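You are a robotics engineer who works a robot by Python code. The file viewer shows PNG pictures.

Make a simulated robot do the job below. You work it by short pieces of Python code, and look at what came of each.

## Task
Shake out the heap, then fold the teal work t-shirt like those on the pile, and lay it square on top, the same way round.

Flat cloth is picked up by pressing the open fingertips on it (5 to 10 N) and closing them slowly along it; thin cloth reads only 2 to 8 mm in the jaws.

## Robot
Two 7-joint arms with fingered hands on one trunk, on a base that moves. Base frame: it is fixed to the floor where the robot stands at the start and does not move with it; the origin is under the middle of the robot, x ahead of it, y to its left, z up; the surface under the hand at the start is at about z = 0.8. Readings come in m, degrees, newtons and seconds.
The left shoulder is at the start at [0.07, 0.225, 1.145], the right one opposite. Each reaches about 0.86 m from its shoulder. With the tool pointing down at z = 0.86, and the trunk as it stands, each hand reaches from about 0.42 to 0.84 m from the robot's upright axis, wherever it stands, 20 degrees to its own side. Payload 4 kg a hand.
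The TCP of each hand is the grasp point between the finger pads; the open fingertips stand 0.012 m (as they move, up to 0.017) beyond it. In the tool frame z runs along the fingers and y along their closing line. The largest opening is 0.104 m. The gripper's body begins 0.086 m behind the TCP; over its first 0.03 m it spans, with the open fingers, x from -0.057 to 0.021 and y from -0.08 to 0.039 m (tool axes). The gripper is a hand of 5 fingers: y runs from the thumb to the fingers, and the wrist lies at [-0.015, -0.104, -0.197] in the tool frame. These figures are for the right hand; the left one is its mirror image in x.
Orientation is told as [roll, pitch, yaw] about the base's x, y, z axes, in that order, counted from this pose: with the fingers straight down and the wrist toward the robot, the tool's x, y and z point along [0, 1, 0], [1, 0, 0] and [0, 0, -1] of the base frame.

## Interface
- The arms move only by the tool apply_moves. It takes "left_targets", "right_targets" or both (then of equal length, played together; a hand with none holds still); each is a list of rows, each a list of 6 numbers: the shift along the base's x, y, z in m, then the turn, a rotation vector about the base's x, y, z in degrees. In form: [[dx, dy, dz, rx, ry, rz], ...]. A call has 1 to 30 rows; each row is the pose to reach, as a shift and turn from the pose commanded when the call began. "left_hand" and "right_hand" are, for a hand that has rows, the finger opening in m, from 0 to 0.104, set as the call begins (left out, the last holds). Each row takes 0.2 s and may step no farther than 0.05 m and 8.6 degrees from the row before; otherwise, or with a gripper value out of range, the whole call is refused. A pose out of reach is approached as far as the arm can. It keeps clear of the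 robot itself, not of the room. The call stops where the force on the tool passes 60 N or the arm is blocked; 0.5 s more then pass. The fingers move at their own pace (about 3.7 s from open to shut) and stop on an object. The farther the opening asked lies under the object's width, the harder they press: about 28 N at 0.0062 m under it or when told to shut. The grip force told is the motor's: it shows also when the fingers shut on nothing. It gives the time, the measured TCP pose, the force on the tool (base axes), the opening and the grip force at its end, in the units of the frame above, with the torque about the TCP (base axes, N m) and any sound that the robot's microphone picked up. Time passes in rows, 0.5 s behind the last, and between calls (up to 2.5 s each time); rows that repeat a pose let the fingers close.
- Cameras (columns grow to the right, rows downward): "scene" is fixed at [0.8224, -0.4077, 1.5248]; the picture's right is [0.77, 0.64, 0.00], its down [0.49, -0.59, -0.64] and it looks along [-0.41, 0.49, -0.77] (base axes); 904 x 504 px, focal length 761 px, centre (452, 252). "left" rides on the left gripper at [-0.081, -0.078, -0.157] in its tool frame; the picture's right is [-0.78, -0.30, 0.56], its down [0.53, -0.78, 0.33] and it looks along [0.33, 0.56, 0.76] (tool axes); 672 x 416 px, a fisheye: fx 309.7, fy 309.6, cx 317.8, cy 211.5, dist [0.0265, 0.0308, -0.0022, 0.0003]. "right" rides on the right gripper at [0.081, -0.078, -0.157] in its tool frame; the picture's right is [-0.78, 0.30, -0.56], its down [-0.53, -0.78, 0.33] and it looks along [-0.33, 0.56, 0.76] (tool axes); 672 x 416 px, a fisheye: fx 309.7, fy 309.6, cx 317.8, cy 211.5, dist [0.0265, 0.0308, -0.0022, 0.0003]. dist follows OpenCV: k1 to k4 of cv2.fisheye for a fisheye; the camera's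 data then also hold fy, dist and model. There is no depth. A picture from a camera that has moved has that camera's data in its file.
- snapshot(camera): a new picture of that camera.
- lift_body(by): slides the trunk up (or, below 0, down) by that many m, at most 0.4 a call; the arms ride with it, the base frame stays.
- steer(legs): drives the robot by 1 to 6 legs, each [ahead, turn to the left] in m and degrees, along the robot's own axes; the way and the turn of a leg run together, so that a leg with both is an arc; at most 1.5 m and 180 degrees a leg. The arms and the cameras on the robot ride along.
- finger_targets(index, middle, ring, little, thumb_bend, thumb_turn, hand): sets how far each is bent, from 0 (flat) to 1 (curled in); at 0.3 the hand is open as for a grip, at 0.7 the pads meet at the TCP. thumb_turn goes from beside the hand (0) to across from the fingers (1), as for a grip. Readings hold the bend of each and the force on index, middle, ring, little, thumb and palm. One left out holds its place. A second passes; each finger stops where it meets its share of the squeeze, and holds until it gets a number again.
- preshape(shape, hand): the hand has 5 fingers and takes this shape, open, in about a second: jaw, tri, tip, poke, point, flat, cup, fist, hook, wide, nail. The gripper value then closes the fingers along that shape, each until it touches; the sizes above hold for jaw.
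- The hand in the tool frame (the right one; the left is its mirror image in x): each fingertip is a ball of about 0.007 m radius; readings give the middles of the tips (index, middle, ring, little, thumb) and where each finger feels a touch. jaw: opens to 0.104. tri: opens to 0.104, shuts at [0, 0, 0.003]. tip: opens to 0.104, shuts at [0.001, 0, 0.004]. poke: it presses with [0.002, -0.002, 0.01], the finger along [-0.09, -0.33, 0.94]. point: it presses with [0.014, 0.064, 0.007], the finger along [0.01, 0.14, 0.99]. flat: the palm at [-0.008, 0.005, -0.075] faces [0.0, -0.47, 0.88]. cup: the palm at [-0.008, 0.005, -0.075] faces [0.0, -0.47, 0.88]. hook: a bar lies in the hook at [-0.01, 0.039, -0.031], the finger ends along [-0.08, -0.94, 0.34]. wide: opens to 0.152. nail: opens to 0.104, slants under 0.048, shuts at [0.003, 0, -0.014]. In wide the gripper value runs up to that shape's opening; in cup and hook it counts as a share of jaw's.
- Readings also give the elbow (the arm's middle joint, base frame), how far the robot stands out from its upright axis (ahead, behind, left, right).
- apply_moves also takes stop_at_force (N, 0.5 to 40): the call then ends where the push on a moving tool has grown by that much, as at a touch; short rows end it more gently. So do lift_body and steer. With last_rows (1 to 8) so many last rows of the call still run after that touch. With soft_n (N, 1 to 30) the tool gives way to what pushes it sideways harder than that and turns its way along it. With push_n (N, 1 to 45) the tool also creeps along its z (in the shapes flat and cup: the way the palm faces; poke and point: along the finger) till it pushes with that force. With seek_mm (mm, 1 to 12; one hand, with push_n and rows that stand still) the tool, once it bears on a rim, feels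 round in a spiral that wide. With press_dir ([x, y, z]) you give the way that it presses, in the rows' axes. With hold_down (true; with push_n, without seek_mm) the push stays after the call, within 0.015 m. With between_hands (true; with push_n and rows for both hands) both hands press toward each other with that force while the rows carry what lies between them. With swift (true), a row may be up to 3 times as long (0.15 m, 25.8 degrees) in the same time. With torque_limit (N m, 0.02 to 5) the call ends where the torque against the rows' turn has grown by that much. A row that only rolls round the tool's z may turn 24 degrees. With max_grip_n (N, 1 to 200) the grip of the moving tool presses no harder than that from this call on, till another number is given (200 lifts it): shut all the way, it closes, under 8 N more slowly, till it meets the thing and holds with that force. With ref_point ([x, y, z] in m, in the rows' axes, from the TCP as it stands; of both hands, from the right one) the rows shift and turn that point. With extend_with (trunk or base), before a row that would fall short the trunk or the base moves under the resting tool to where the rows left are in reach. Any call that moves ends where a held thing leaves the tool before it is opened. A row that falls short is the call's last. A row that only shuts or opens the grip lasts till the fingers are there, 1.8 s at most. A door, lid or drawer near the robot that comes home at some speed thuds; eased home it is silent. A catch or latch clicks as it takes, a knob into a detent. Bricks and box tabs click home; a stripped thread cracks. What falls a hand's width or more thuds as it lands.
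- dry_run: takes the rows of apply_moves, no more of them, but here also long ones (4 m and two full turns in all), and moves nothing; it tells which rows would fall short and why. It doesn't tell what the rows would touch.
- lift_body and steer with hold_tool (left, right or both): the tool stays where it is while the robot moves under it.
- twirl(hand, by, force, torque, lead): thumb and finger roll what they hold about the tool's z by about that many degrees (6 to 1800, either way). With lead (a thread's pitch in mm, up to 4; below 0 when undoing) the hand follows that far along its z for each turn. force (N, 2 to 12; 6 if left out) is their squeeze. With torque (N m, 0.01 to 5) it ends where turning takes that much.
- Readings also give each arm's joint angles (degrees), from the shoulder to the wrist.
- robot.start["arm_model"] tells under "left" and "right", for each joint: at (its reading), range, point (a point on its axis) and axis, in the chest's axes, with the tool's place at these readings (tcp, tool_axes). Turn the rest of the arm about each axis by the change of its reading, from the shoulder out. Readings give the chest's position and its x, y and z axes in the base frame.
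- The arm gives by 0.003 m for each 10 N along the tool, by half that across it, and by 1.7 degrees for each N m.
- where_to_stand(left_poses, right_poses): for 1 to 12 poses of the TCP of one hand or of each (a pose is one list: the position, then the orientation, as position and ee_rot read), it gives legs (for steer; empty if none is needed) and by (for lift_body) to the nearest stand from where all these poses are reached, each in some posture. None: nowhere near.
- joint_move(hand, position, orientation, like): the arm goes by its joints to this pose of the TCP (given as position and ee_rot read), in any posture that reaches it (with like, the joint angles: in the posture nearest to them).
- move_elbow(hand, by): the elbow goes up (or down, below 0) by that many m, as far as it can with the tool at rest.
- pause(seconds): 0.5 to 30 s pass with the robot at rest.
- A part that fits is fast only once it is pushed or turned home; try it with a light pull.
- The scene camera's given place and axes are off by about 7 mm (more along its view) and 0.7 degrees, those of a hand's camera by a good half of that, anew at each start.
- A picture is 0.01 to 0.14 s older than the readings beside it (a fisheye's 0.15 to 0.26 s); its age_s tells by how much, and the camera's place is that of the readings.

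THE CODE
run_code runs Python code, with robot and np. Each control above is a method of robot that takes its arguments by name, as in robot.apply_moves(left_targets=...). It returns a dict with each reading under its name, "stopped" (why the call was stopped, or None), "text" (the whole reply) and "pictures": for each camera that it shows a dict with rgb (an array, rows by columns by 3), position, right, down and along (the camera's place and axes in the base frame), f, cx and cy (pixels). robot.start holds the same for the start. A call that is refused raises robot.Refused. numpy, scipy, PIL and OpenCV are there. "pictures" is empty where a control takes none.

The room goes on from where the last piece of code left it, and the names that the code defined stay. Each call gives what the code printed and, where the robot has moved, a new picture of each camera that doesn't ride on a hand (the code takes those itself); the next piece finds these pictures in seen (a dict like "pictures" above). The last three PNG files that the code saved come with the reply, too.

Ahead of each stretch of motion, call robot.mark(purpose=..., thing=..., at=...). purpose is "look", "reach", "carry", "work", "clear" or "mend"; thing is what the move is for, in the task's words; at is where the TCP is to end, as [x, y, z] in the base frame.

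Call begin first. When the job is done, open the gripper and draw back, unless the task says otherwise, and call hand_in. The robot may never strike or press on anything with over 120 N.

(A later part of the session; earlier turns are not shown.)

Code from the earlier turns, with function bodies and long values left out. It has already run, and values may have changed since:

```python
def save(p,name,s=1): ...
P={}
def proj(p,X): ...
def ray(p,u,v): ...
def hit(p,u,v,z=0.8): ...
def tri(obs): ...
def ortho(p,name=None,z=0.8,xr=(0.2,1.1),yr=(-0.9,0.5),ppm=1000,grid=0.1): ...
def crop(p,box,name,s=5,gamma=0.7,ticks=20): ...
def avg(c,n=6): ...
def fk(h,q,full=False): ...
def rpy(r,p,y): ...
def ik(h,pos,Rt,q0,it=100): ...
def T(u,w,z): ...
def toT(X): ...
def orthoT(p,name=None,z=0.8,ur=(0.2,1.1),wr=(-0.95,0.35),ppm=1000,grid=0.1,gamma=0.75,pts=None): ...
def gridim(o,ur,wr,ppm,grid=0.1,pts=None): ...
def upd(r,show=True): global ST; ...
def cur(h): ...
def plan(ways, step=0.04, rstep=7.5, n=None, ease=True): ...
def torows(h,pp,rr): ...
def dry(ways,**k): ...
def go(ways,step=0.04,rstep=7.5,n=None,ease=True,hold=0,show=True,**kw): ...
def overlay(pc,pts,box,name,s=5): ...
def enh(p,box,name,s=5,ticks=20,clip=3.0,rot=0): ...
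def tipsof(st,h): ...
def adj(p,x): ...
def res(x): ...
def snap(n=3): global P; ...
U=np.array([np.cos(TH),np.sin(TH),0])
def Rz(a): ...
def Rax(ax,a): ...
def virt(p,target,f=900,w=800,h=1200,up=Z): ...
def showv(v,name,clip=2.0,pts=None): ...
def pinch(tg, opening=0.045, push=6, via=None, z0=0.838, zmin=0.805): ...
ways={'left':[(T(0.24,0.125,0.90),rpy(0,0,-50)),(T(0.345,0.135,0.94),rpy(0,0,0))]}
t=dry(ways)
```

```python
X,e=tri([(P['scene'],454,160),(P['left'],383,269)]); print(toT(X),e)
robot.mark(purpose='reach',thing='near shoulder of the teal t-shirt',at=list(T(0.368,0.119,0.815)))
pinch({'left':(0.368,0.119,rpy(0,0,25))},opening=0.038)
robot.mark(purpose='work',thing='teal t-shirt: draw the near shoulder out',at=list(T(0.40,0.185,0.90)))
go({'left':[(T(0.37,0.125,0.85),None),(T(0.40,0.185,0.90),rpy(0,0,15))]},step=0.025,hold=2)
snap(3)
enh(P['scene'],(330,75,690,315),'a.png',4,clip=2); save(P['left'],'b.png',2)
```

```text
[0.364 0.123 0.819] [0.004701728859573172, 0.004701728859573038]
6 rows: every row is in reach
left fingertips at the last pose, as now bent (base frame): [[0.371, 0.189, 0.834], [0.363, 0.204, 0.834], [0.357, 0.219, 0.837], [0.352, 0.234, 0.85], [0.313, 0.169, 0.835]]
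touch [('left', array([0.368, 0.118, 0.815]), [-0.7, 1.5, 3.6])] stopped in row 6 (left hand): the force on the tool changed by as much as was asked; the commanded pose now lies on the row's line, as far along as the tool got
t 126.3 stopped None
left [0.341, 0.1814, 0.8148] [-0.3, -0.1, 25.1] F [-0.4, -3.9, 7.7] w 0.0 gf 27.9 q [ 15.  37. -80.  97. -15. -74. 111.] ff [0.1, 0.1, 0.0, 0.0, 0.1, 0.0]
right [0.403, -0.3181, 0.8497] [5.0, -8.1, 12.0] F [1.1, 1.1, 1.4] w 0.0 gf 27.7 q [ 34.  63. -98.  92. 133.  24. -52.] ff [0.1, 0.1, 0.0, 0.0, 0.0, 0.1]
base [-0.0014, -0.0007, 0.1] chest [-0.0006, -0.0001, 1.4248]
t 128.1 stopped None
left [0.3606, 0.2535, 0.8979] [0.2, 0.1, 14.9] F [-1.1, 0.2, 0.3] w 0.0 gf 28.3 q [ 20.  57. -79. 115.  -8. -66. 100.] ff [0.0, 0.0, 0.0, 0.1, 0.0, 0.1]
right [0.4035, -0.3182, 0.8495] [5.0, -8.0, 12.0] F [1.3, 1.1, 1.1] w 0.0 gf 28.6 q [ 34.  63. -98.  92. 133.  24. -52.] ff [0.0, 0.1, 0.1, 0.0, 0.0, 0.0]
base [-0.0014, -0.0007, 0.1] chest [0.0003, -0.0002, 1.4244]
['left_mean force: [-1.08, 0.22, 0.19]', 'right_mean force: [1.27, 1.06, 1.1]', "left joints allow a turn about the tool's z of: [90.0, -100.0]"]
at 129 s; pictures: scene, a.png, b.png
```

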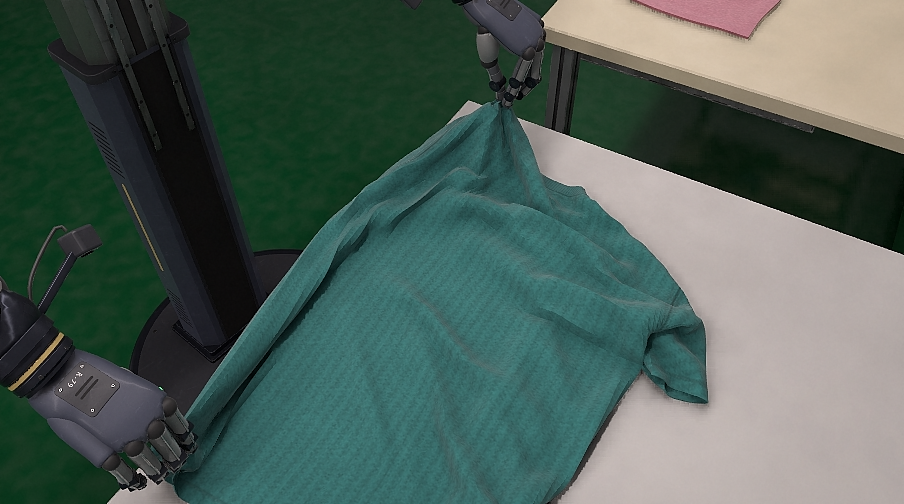

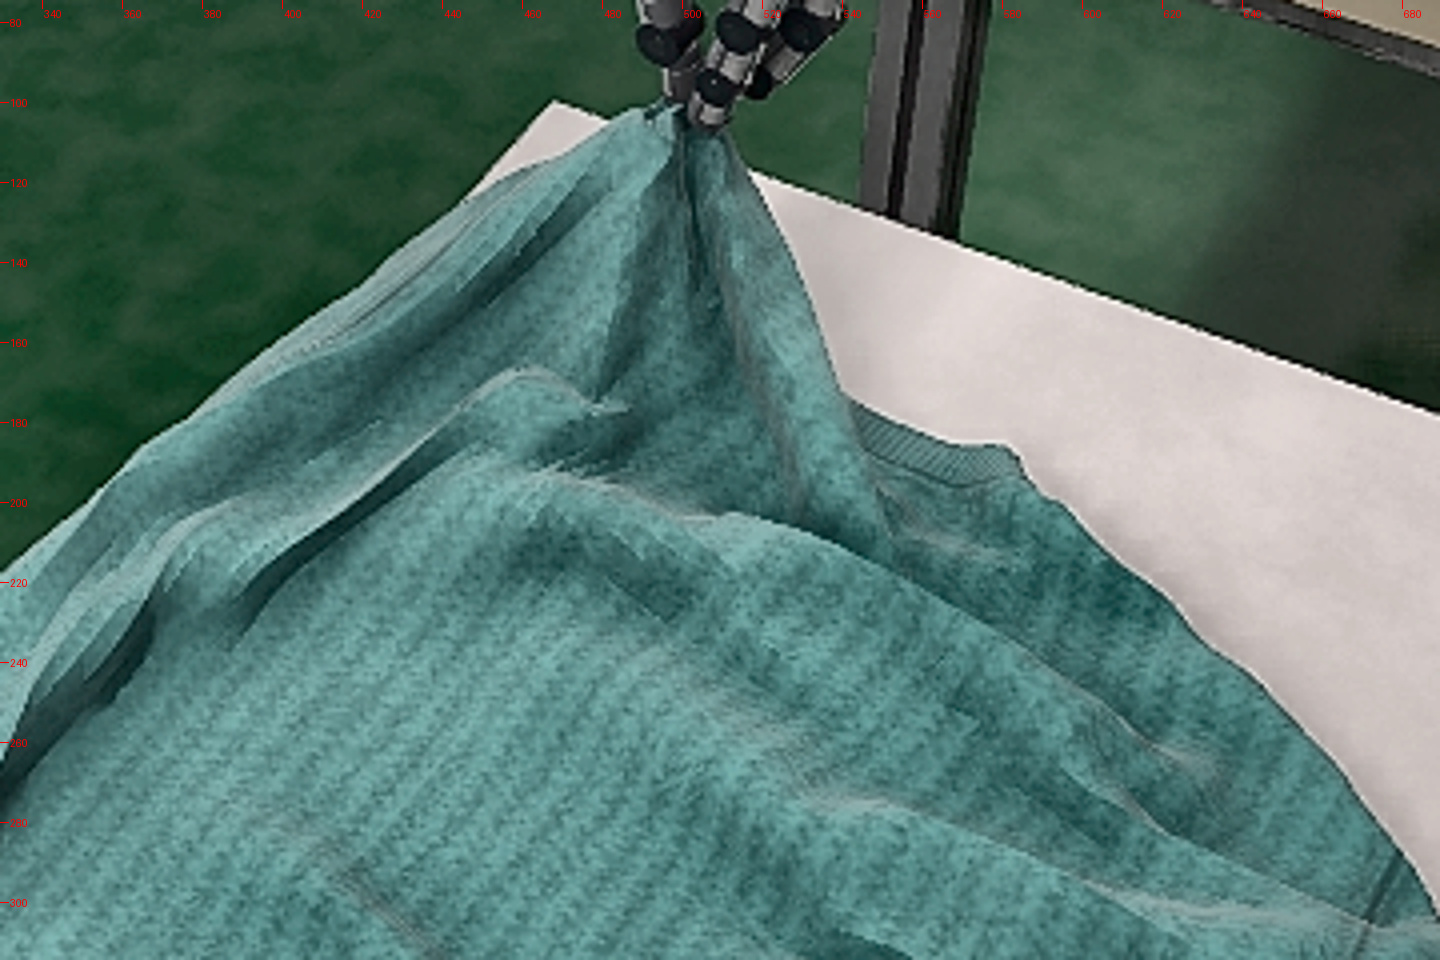

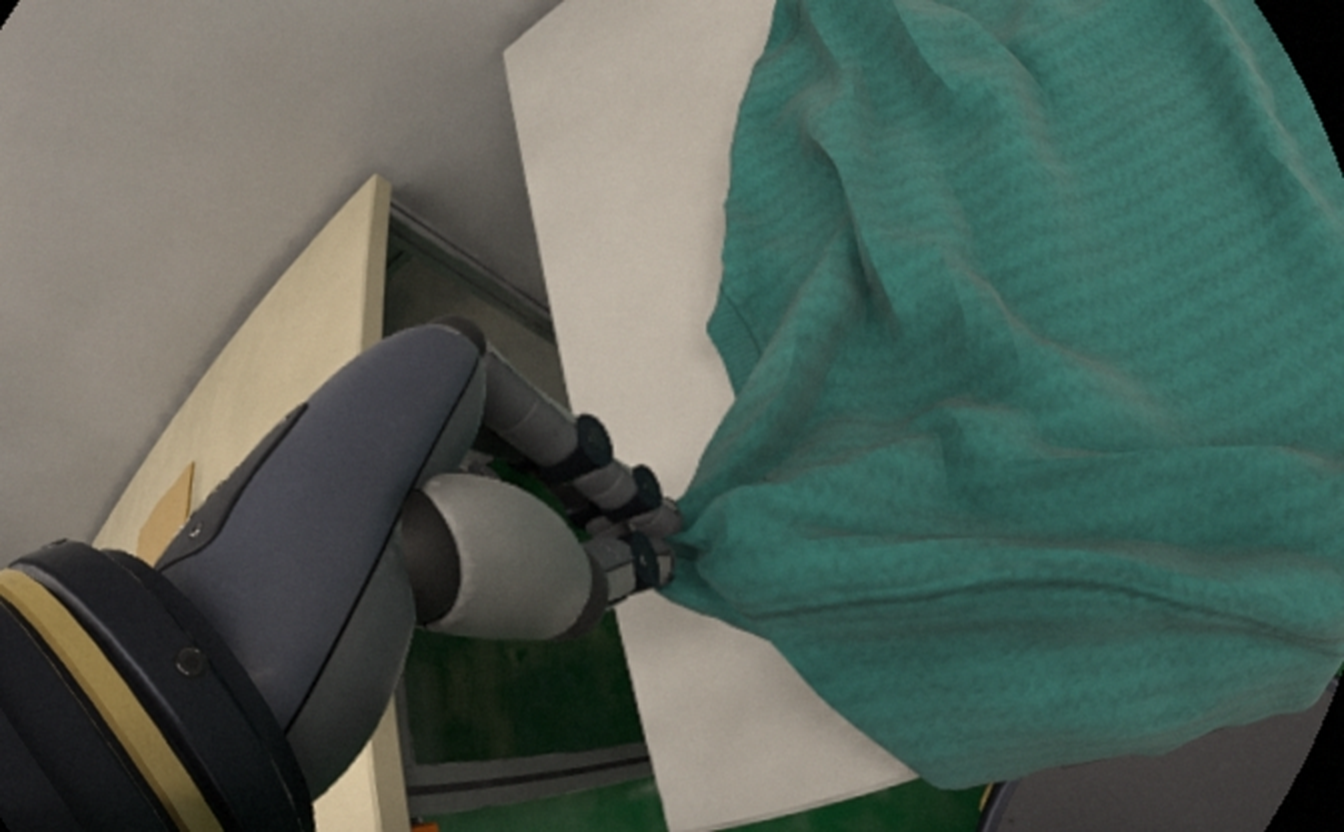

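```python
wl,wr=0.195,-0.395
ways={'left':[(T(0.47,wl,1.08),rpy(0,-15,10)),(T(0.60,wl,1.35),rpy(-5,-38,5)),(T(0.68,wl,1.50),rpy(-10,-50,5))],
      'right':[(T(0.45,wr,1.06),rpy(8,-18,12)),(T(0.60,wr,1.35),rpy(12,-40,10)),(T(0.68,wr,1.50),rpy(12,-52,8))]}
t=dry(ways)
if t.startswith('every'):
    robot.mark(purpose='work',thing='teal t-shirt: lift and shake it out',at=list(T(0.68,wr,1.50)))
    go(ways,step=0.042,hold=2)
    snap(3); save(P['left'],'a.png',2); save(P['right'],'b.png',2)
```

```text
20 rows: every row is in reach
left fingertips at the last pose, as now bent (base frame): [[0.641, 0.304, 1.502], [0.64, 0.32, 1.499], [0.636, 0.339, 1.496], [0.628, 0.355, 1.504], [0.634, 0.311, 1.493]]
right fingertips at the last pose, as now bent (base frame): [[0.747, -0.26, 1.504], [0.746, -0.278, 1.497], [0.747, -0.295, 1.496], [0.743, -0.313, 1.502], [0.739, -0.267, 1.496]]
t 133.2 stopped None
left [0.635, 0.3126, 1.4995] [-10.1, -50.1, 5.1] F [-0.7, -1.0, -0.5] w 0.0 gf 28.2 q [ 73.  67. -47. 113.  35. -51.  57.] ff [0.2, 0.0, 0.0, 0.1, 0.1, 0.0]
right [0.7392, -0.2683, 1.5001] [11.9, -52.2, 7.7] F [1.3, -1.3, 0.0] w 0.0 gf 27.5 q [ 133.   48. -137.   87.  159.   11.  -33.] ff [0.1, 0.0, 0.1, 0.0, 0.1, 0.0]
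base [-0.0014, -0.0007, 0.1] chest [0.0002, -0.0, 1.4255]
['left_mean force: [-0.51, -0.91, -0.25]', 'right_mean force: [0.75, -1.19, -0.12]', "left joints allow a turn about the tool's z of: [30.0, -130.0]", "right joints allow a turn about the tool's z of: [0.0, -10.0]"]
at 136 s; pictures: scene, a.png, b.png
```

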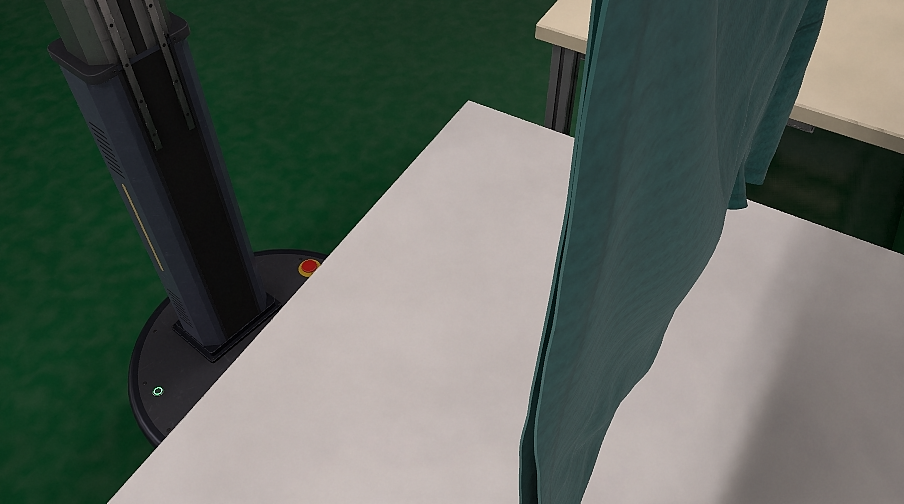

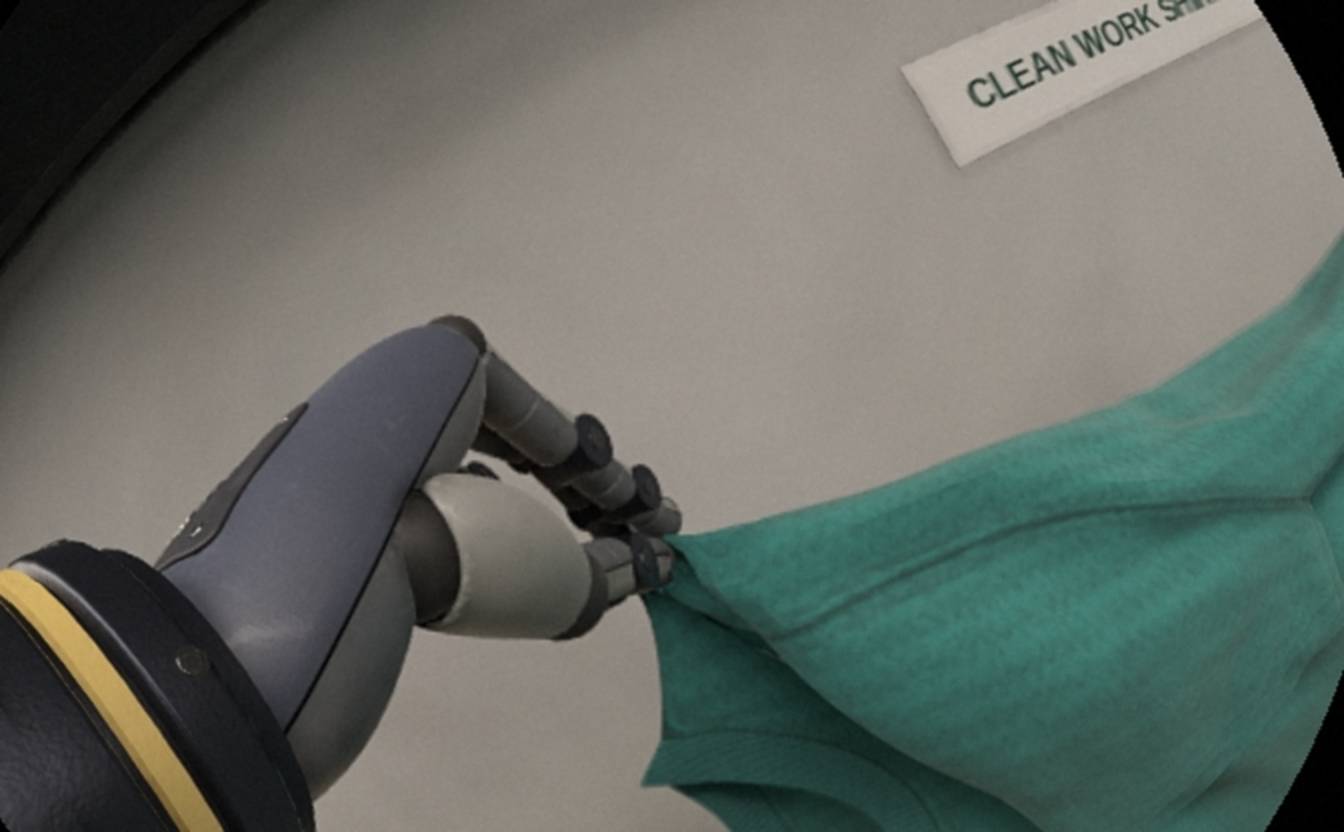

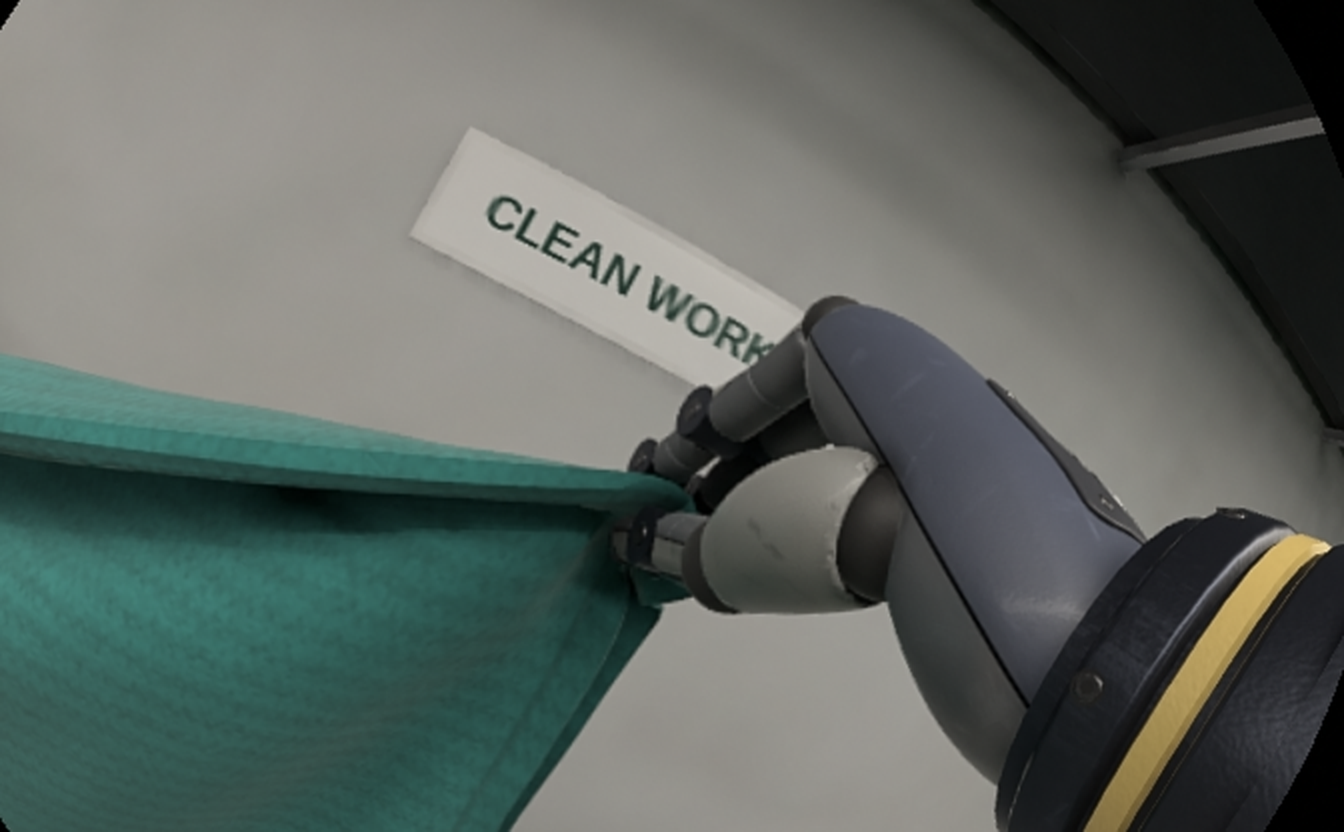

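```python
def hitu(p,u,v,uu):
    d=ray(p,u,v); o=np.array(p['position']); return toT(o+d*(uu-o@U)/(d@U))
for uv in [(745,208),(762,184),(727,212),(722,245),(650,370),(590,470)]:
    print(uv,[hitu(P['scene'],*uv,uu) for uu in (0.66,0.68,0.70)])
wl,wr=0.20,-0.405
ways={'left':[(T(0.81,wl,1.42),rpy(-10,-52,5))],'right':[(T(0.81,wr,1.48),rpy(15,-50,10))]}
t=dry(ways)
```

```text
(745, 208) [array([ 0.66 ,  7.703, -6.039]), array([ 0.68 ,  5.44 , -3.966]), array([ 0.7  ,  3.178, -1.892])]
(762, 184) [array([  0.66 , -87.421,  75.911]), array([  0.68 , -63.575,  55.492]), array([  0.7  , -39.73 ,  35.074])]
(727, 212) [array([ 0.66 ,  1.667, -0.555]), array([0.68 , 1.061, 0.013]), array([0.7  , 0.455, 0.582])]
(722, 245) [array([ 0.66 ,  3.034, -2.118]), array([ 0.68 ,  2.053, -1.121]), array([ 0.7  ,  1.072, -0.123])]
(650, 370) [array([ 0.66 ,  0.642, -0.217]), array([0.68 , 0.318, 0.258]), array([ 0.7  , -0.007,  0.734])]
(590, 470) [array([0.66 , 0.063, 0.281]), array([ 0.68 , -0.103,  0.62 ]), array([ 0.7  , -0.268,  0.959])]
5 rows: every row is in reach
left fingertips at the last pose, as now bent (base frame): [[0.768, 0.332, 1.422], [0.766, 0.348, 1.419], [0.763, 0.367, 1.417], [0.754, 0.383, 1.424], [0.761, 0.339, 1.413]]
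right fingertips at the last pose, as now bent (base frame): [[0.876, -0.246, 1.484], [0.876, -0.264, 1.476], [0.879, -0.281, 1.475], [0.877, -0.299, 1.481], [0.868, -0.253, 1.476]]
at 136 s; pictures: scene
```

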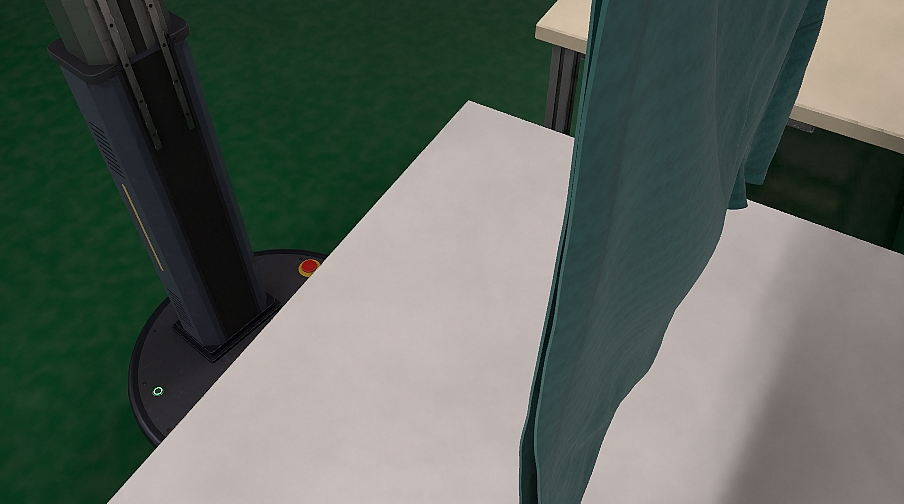

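```python
ways0={'left':[(T(0.81,wl,1.43),rpy(-10,-52,5))],'right':[(T(0.81,wr,1.48),rpy(15,-50,10))]}
ways={'left':[(T(0.75,wl,1.32),rpy(-8,-46,5)),(T(0.60,wl,1.16),rpy(-5,-32,3)),(T(0.42,wl,1.02),rpy(0,-15,0))],
      'right':[(T(0.75,wr,1.365),rpy(15,-45,10)),(T(0.58,wr,1.18),rpy(12,-30,12)),(T(0.39,wr,1.03),rpy(8,-14,14))]}
t=dry({h:ways0[h]+ways[h] for h in ways})
if t.startswith('every'):
    robot.mark(purpose='work',thing='teal t-shirt: lay it flat, face down',at=list(T(0.39,wr,1.03)))
    go(ways0,n=6,ease=False,show=False)
    go(ways,step=0.042)
    snap(3); save(P['left'],'a.png',2); save(P['right'],'b.png',2); orthoT(P['scene'],'c.png',z=0.805,ur=(0.15,1.1),wr=(-0.55,0.4),ppm=1000)
```

```text
23 rows: every row is in reach
left fingertips at the last pose, as now bent (base frame): [[0.383, 0.263, 1.017], [0.38, 0.279, 1.017], [0.378, 0.298, 1.02], [0.375, 0.313, 1.033], [0.373, 0.271, 1.015]]
right fingertips at the last pose, as now bent (base frame): [[0.463, -0.32, 1.027], [0.46, -0.34, 1.025], [0.463, -0.356, 1.026], [0.466, -0.372, 1.036], [0.453, -0.329, 1.026]]
t 142.9 stopped None
left [0.3781, 0.2708, 1.0202] [-0.1, -14.9, 0.2] F [-0.7, 1.0, 1.2] w 0.0 gf 27.4 q [  3.  72. -57. 133. -20. -57.  92.] ff [0.0, 0.1, 0.1, 0.0, 0.0, 0.0]
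right [0.4549, -0.3293, 1.0299] [8.4, -13.9, 14.0] F [0.9, -0.5, 0.0] w 0.0 gf 28.2 q [  89.   79. -136.  113.  148.   16.  -58.] ff [0.0, 0.0, 0.0, 0.0, 0.0, 0.0]
base [-0.0014, -0.0007, 0.1] chest [0.0005, 0.0001, 1.4243]
["left joints allow a turn about the tool's z of: [40.0, -110.0]", "right joints allow a turn about the tool's z of: [20.0, -10.0]"]
at 145 s; pictures: scene, a.png, b.png, c.png
```

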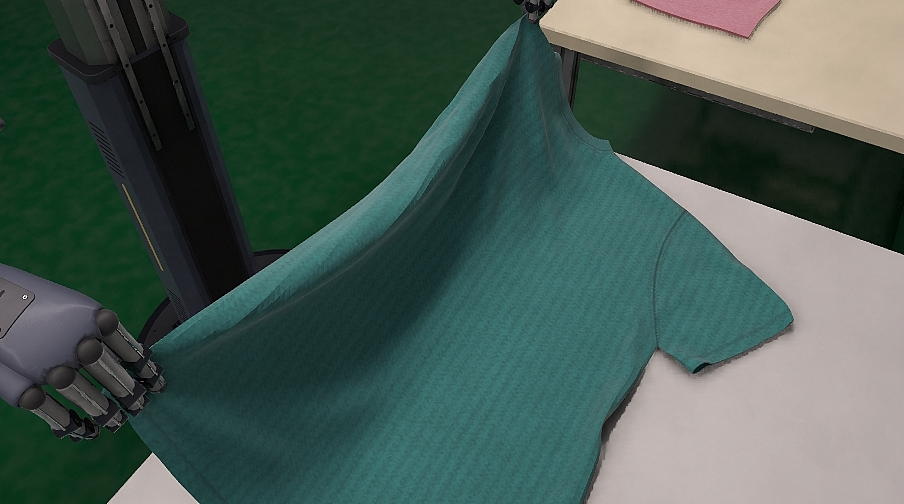

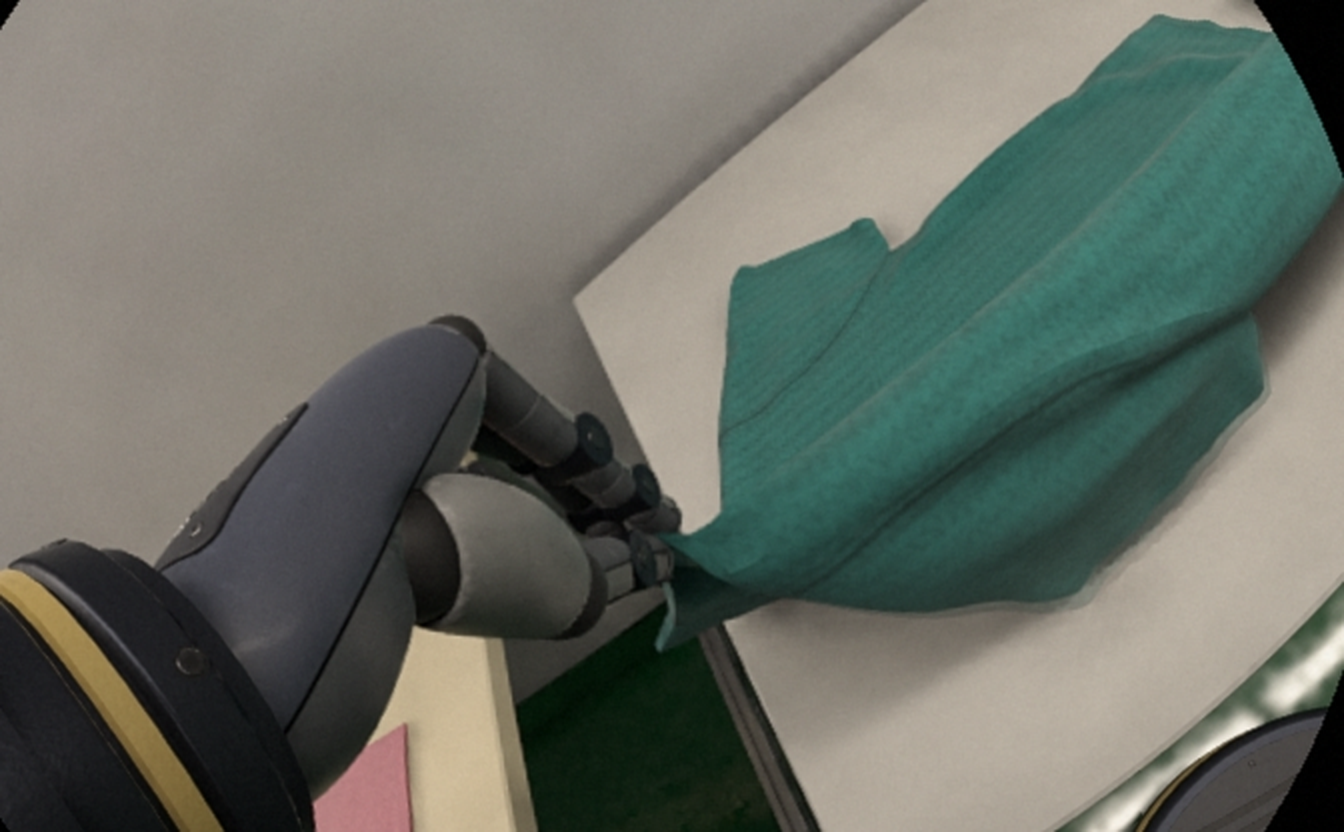

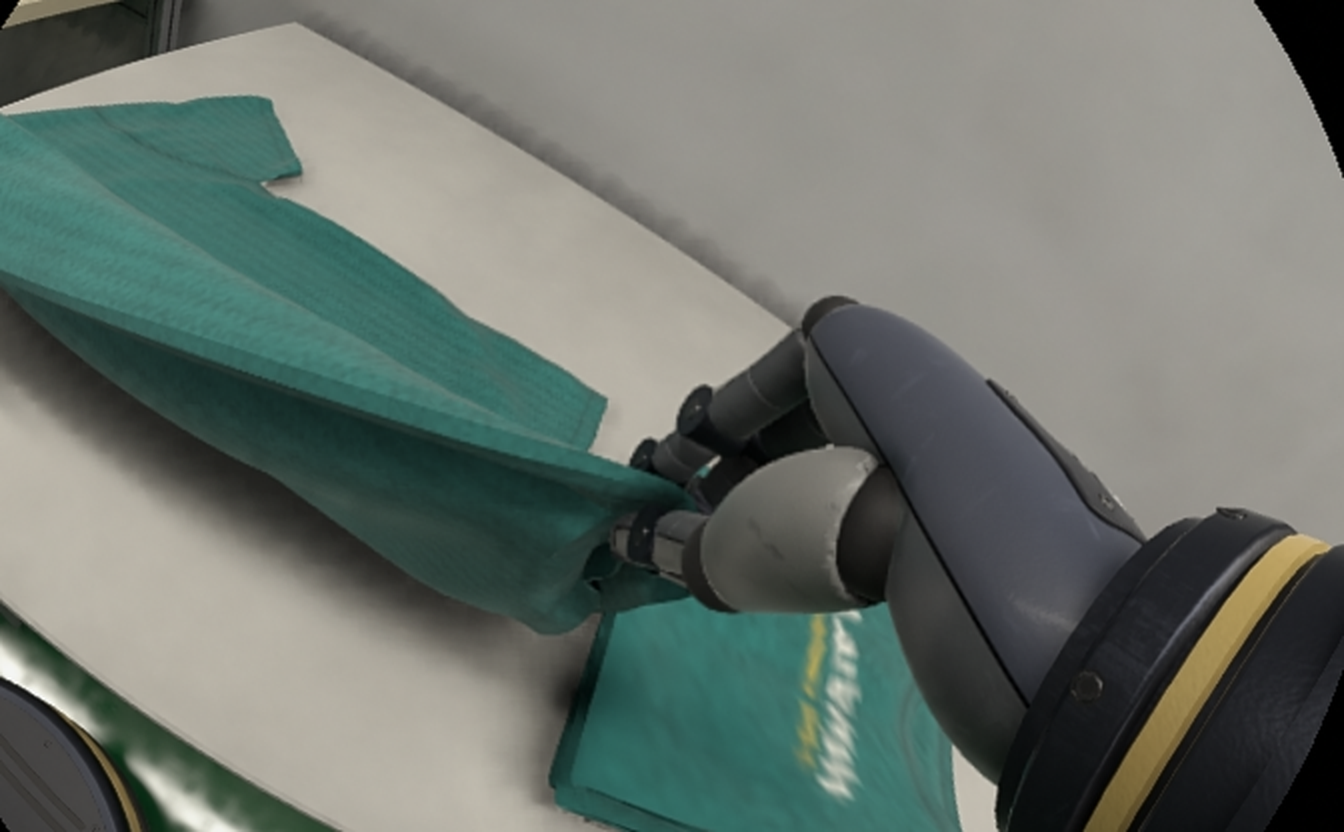

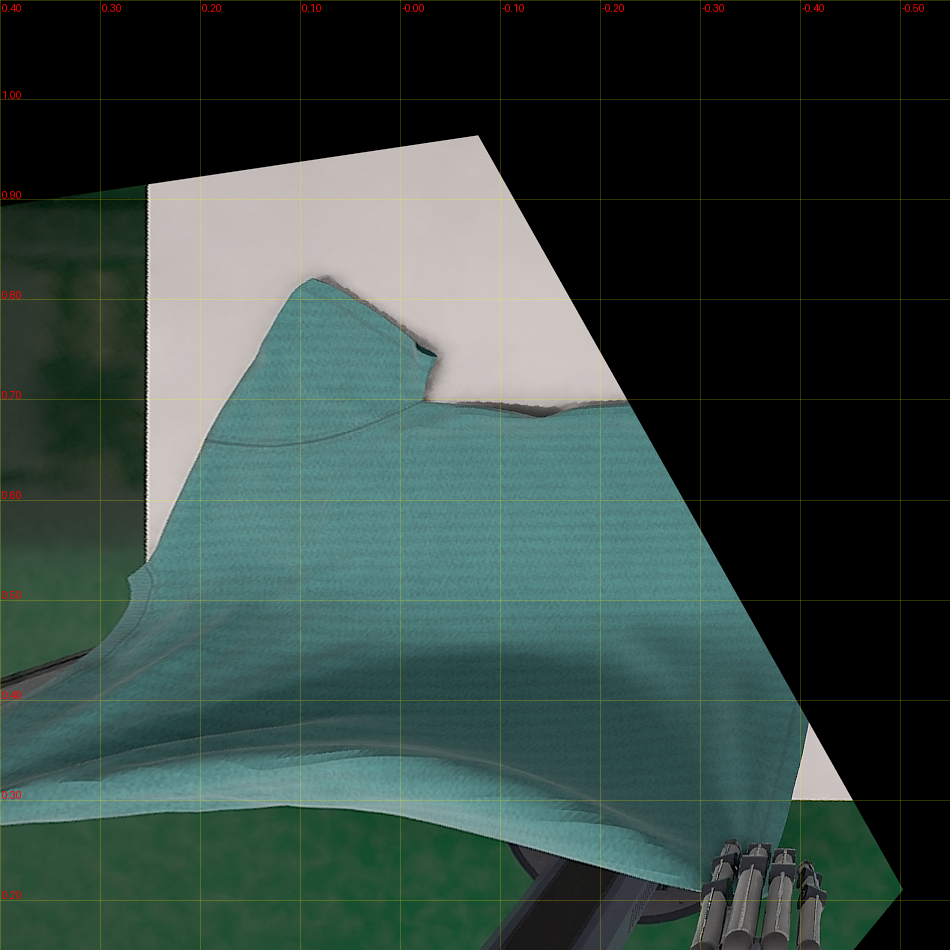

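```python
snap(6); P13=dict(P)
print(toT(P['left']['position']))
for uv in [(540,299),(632,195),(624,158),(400,298),(329,326)]:
    print(uv,[toT(hit(P['left'],*uv,z)) for z in (0.82,0.85,0.88,0.92,0.97)])
orthoT(P['left'],'a.png',z=0.805,ur=(0.25,0.9),wr=(-0.55,0.3),ppm=1300)
orthoT(P['right'],'b.png',z=0.805,ur=(0.25,0.9),wr=(-0.55,0.3),ppm=1300)
orthoT(P['right'],'c.png',z=0.85,ur=(0.3,0.7),wr=(-0.9,-0.4),ppm=2000,grid=0.05)
```

```text
[0.292 0.14  1.151]
(540, 299) [array([0.38 , 0.082, 0.82 ]), array([0.372, 0.088, 0.85 ]), array([0.364, 0.093, 0.88 ]), array([0.353, 0.1  , 0.92 ]), array([0.34 , 0.108, 0.97 ])]
(632, 195) [array([ 0.389, -0.072,  0.82 ]), array([ 0.38 , -0.053,  0.85 ]), array([ 0.372, -0.034,  0.88 ]), array([ 0.36 , -0.008,  0.92 ]), array([0.345, 0.024, 0.97 ])]
(624, 158) [array([ 0.425, -0.109,  0.82 ]), array([ 0.413, -0.087,  0.85 ]), array([ 0.401, -0.064,  0.88 ]), array([ 0.385, -0.034,  0.92 ]), array([0.365, 0.003, 0.97 ])]
(400, 298) [array([0.487, 0.205, 0.82 ]), array([0.469, 0.199, 0.85 ]), array([0.451, 0.193, 0.88 ]), array([0.428, 0.185, 0.92 ]), array([0.399, 0.175, 0.97 ])]
(329, 326) [array([0.516, 0.309, 0.82 ]), array([0.495, 0.294, 0.85 ]), array([0.475, 0.278, 0.88 ]), array([0.448, 0.258, 0.92 ]), array([0.415, 0.232, 0.97 ])]
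at 145 s; pictures: a.png, b.png, c.png
```

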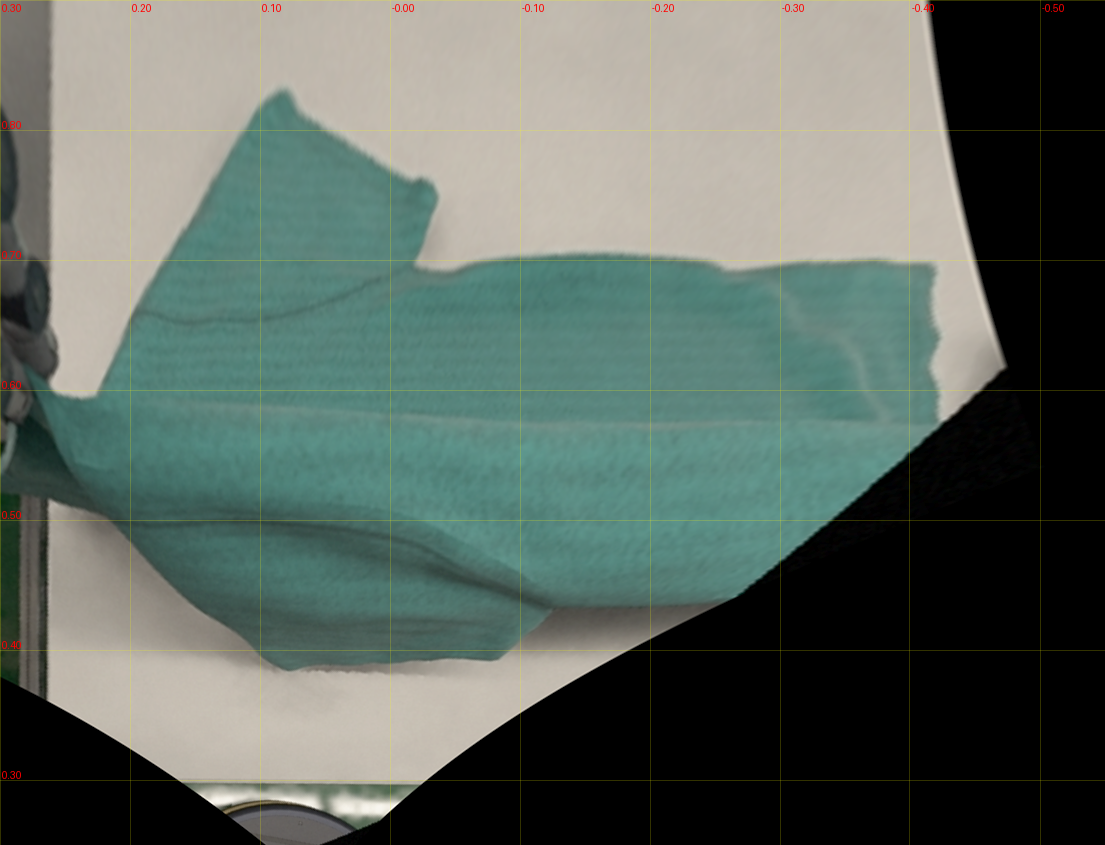

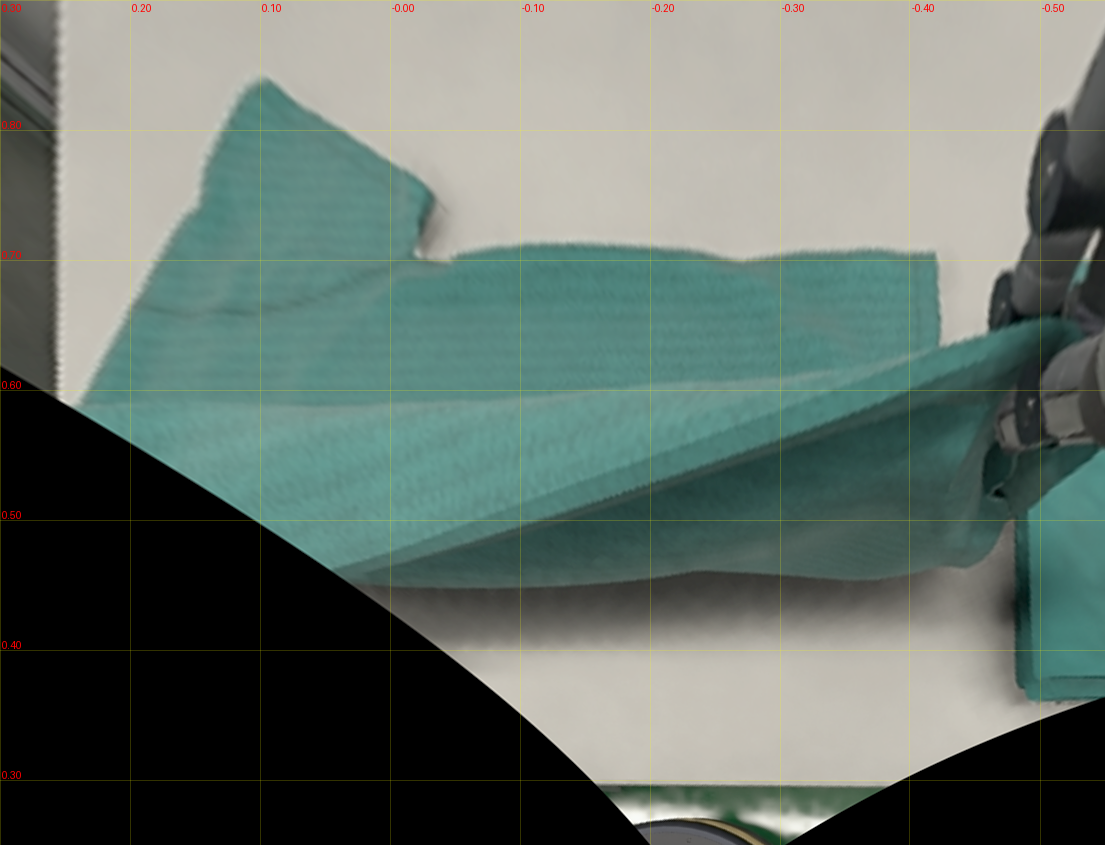

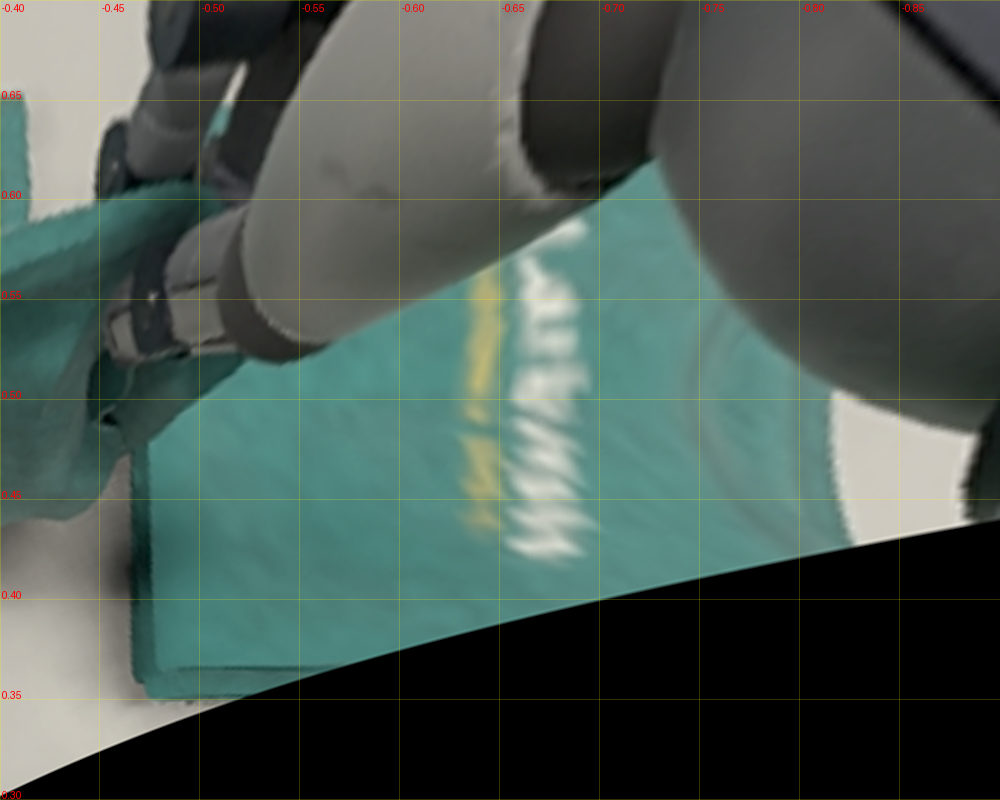

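```python
ways={'left':[(T(0.445,wl,0.98),rpy(0,-10,0)),(T(0.51,wl,0.91),rpy(0,-4,0)),(T(0.55,wl,0.865),rpy(0,0,0))],
      'right':[(T(0.415,wr,0.99),rpy(8,-10,14)),(T(0.465,-0.40,0.94),rpy(6,-6,14)),(T(0.495,-0.40,0.905),rpy(5,-4,14))]}
t=dry(ways)
if t.startswith('every'):
    robot.mark(purpose='work',thing='teal t-shirt: lay the near sleeve outward',at=list(T(0.55,wl,0.865)))
    go(ways,step=0.03)
    snap(3); save(P['left'],'a.png',2); orthoT(P['scene'],'c.png',z=0.805,ur=(0.15,1.0),wr=(-0.55,0.4),ppm=1200)
```

```text
7 rows: every row is in reach
left fingertips at the last pose, as now bent (base frame): [[0.511, 0.286, 0.86], [0.507, 0.302, 0.862], [0.506, 0.321, 0.864], [0.507, 0.336, 0.877], [0.501, 0.295, 0.862]]
right fingertips at the last pose, as now bent (base frame): [[0.565, -0.296, 0.9], [0.562, -0.317, 0.9], [0.565, -0.333, 0.903], [0.569, -0.348, 0.914], [0.556, -0.305, 0.902]]
t 147.9 stopped None
left [0.5055, 0.2944, 0.8643] [-0.1, -0.1, -0.4] F [0.6, 0.8, -0.4] w 0.0 gf 28.1 q [ 26.  49. -66.  85.  13. -36.  63.] ff [0.0, 0.0, 0.0, 0.0, 0.1, 0.1]
right [0.5579, -0.3064, 0.9052] [5.1, -4.1, 13.9] F [0.1, 1.3, 0.5] w 0.0 gf 27.9 q [  73.   47. -131.   77.  154.   11.  -46.] ff [0.0, 0.1, 0.0, 0.0, 0.0, 0.0]
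base [-0.0014, -0.0007, 0.1] chest [0.0001, -0.0001, 1.4249]
["left joints allow a turn about the tool's z of: [30.0, -160.0]", "right joints allow a turn about the tool's z of: [10.0, -80.0]"]
at 150 s; pictures: scene, a.png, c.png
```

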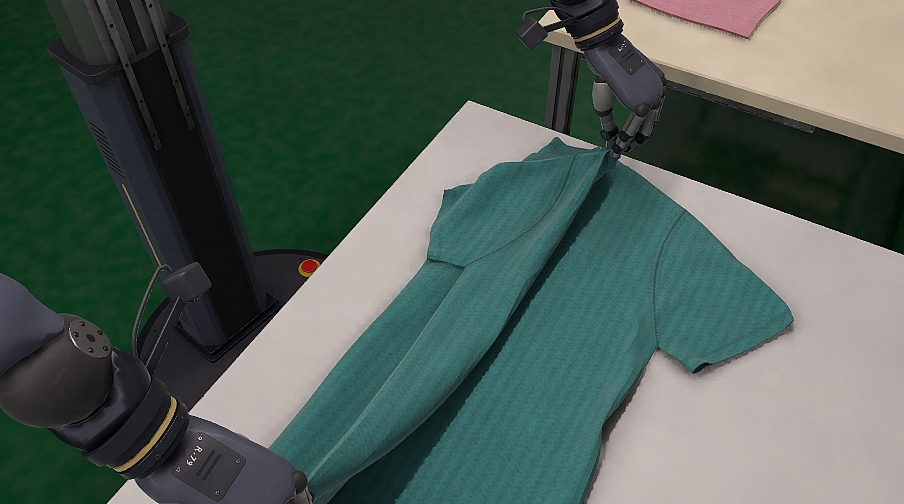

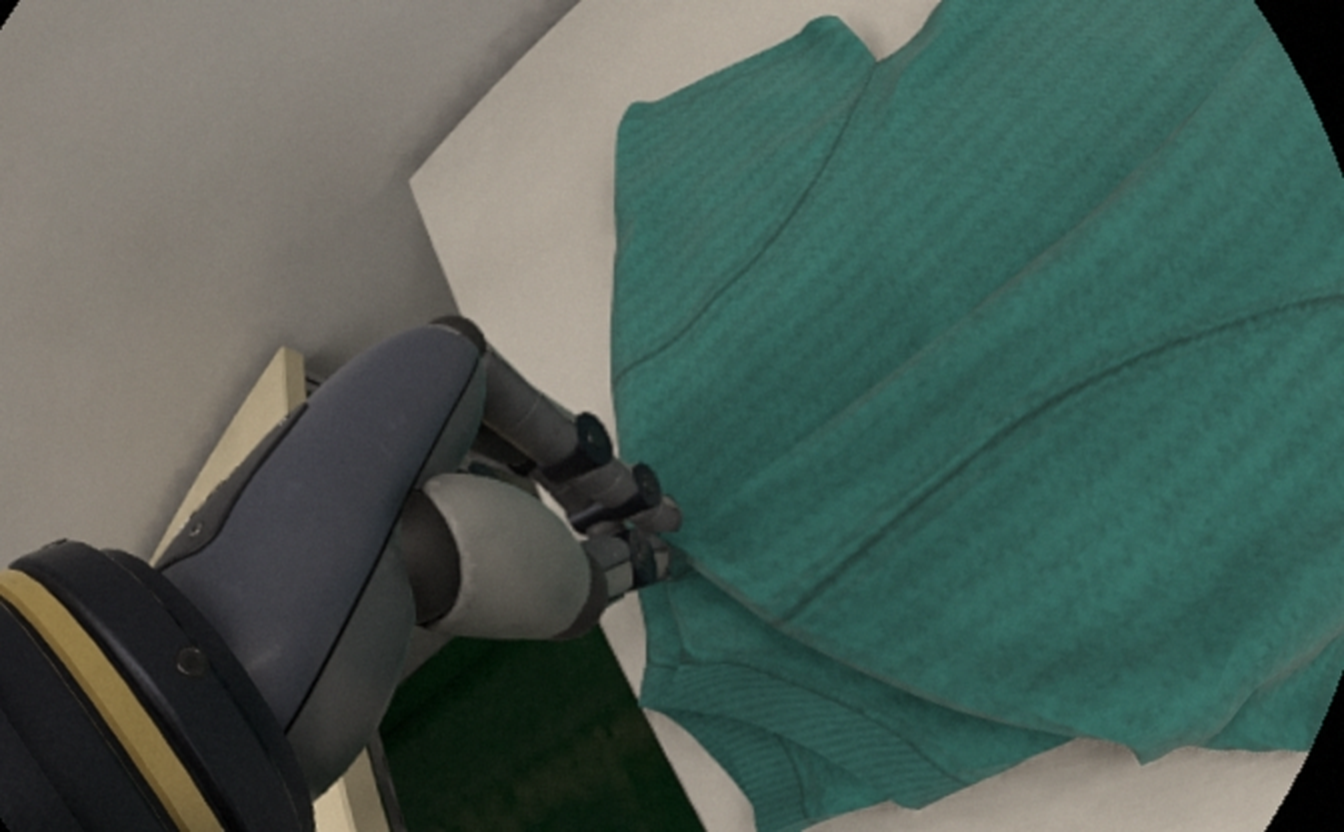

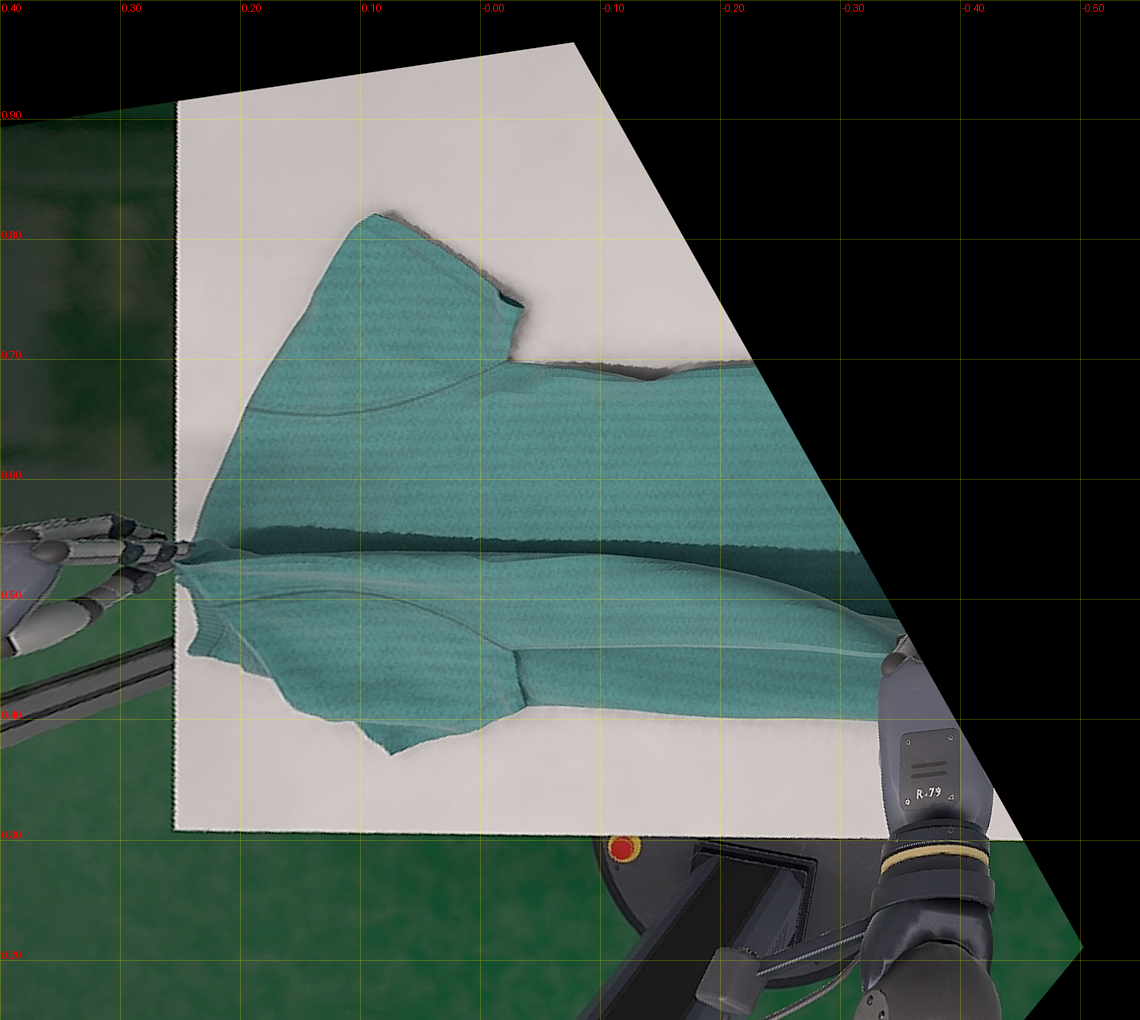

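```python
robot.mark(purpose='reach',thing='near sleeve of the teal t-shirt',at=list(T(0.39,0.10,0.815)))
upd(robot.apply_moves(left_targets=[[0,0,0,0,0,0]],left_hand=0.04),False)
ways={'left':[(T(0.545,0.21,0.915),rpy(0,0,-5)),(T(0.45,0.16,0.94),rpy(0,0,-25)),(T(0.39,0.115,0.92),rpy(0,0,-40))]}
t=dry(ways)
go(ways,step=0.035)
snap(6); P14=dict(P)
enh(P['scene'],(390,115,660,295),'a.png',5,clip=2); save(P['left'],'b.png',2)
orthoT(P['left'],'c.png',z=0.815,ur=(0.3,0.62),wr=(-0.1,0.27),ppm=3000,grid=0.05)
```

```text
8 rows: every row is in reach
left fingertips at the last pose, as now bent (base frame): [[0.38, 0.16, 0.916], [0.391, 0.173, 0.916], [0.403, 0.186, 0.92], [0.413, 0.197, 0.932], [0.342, 0.2, 0.917]]
t 152.8 stopped None
left [0.3632, 0.1816, 0.9201] [0.4, 0.0, -39.8] F [0.9, 0.2, 1.4] w 0.0396 gf 0.0 q [ 26.  59. -78. 114.  14. -34.  41.] ff [0.0, 0.0, 0.0, 0.1, 0.0, 0.0]
right [0.5584, -0.3063, 0.9051] [5.1, -4.1, 13.9] F [0.9, 1.9, 0.8] w 0.0 gf 28.1 q [  74.   47. -131.   77.  154.   11.  -46.] ff [0.1, 0.1, 0.0, 0.1, 0.0, 0.0]
base [-0.0014, -0.0007, 0.1] chest [0.0001, -0.0001, 1.4245]
["left joints allow a turn about the tool's z of: [30.0, -140.0]"]
at 153 s; pictures: scene, a.png, b.png, c.png
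```

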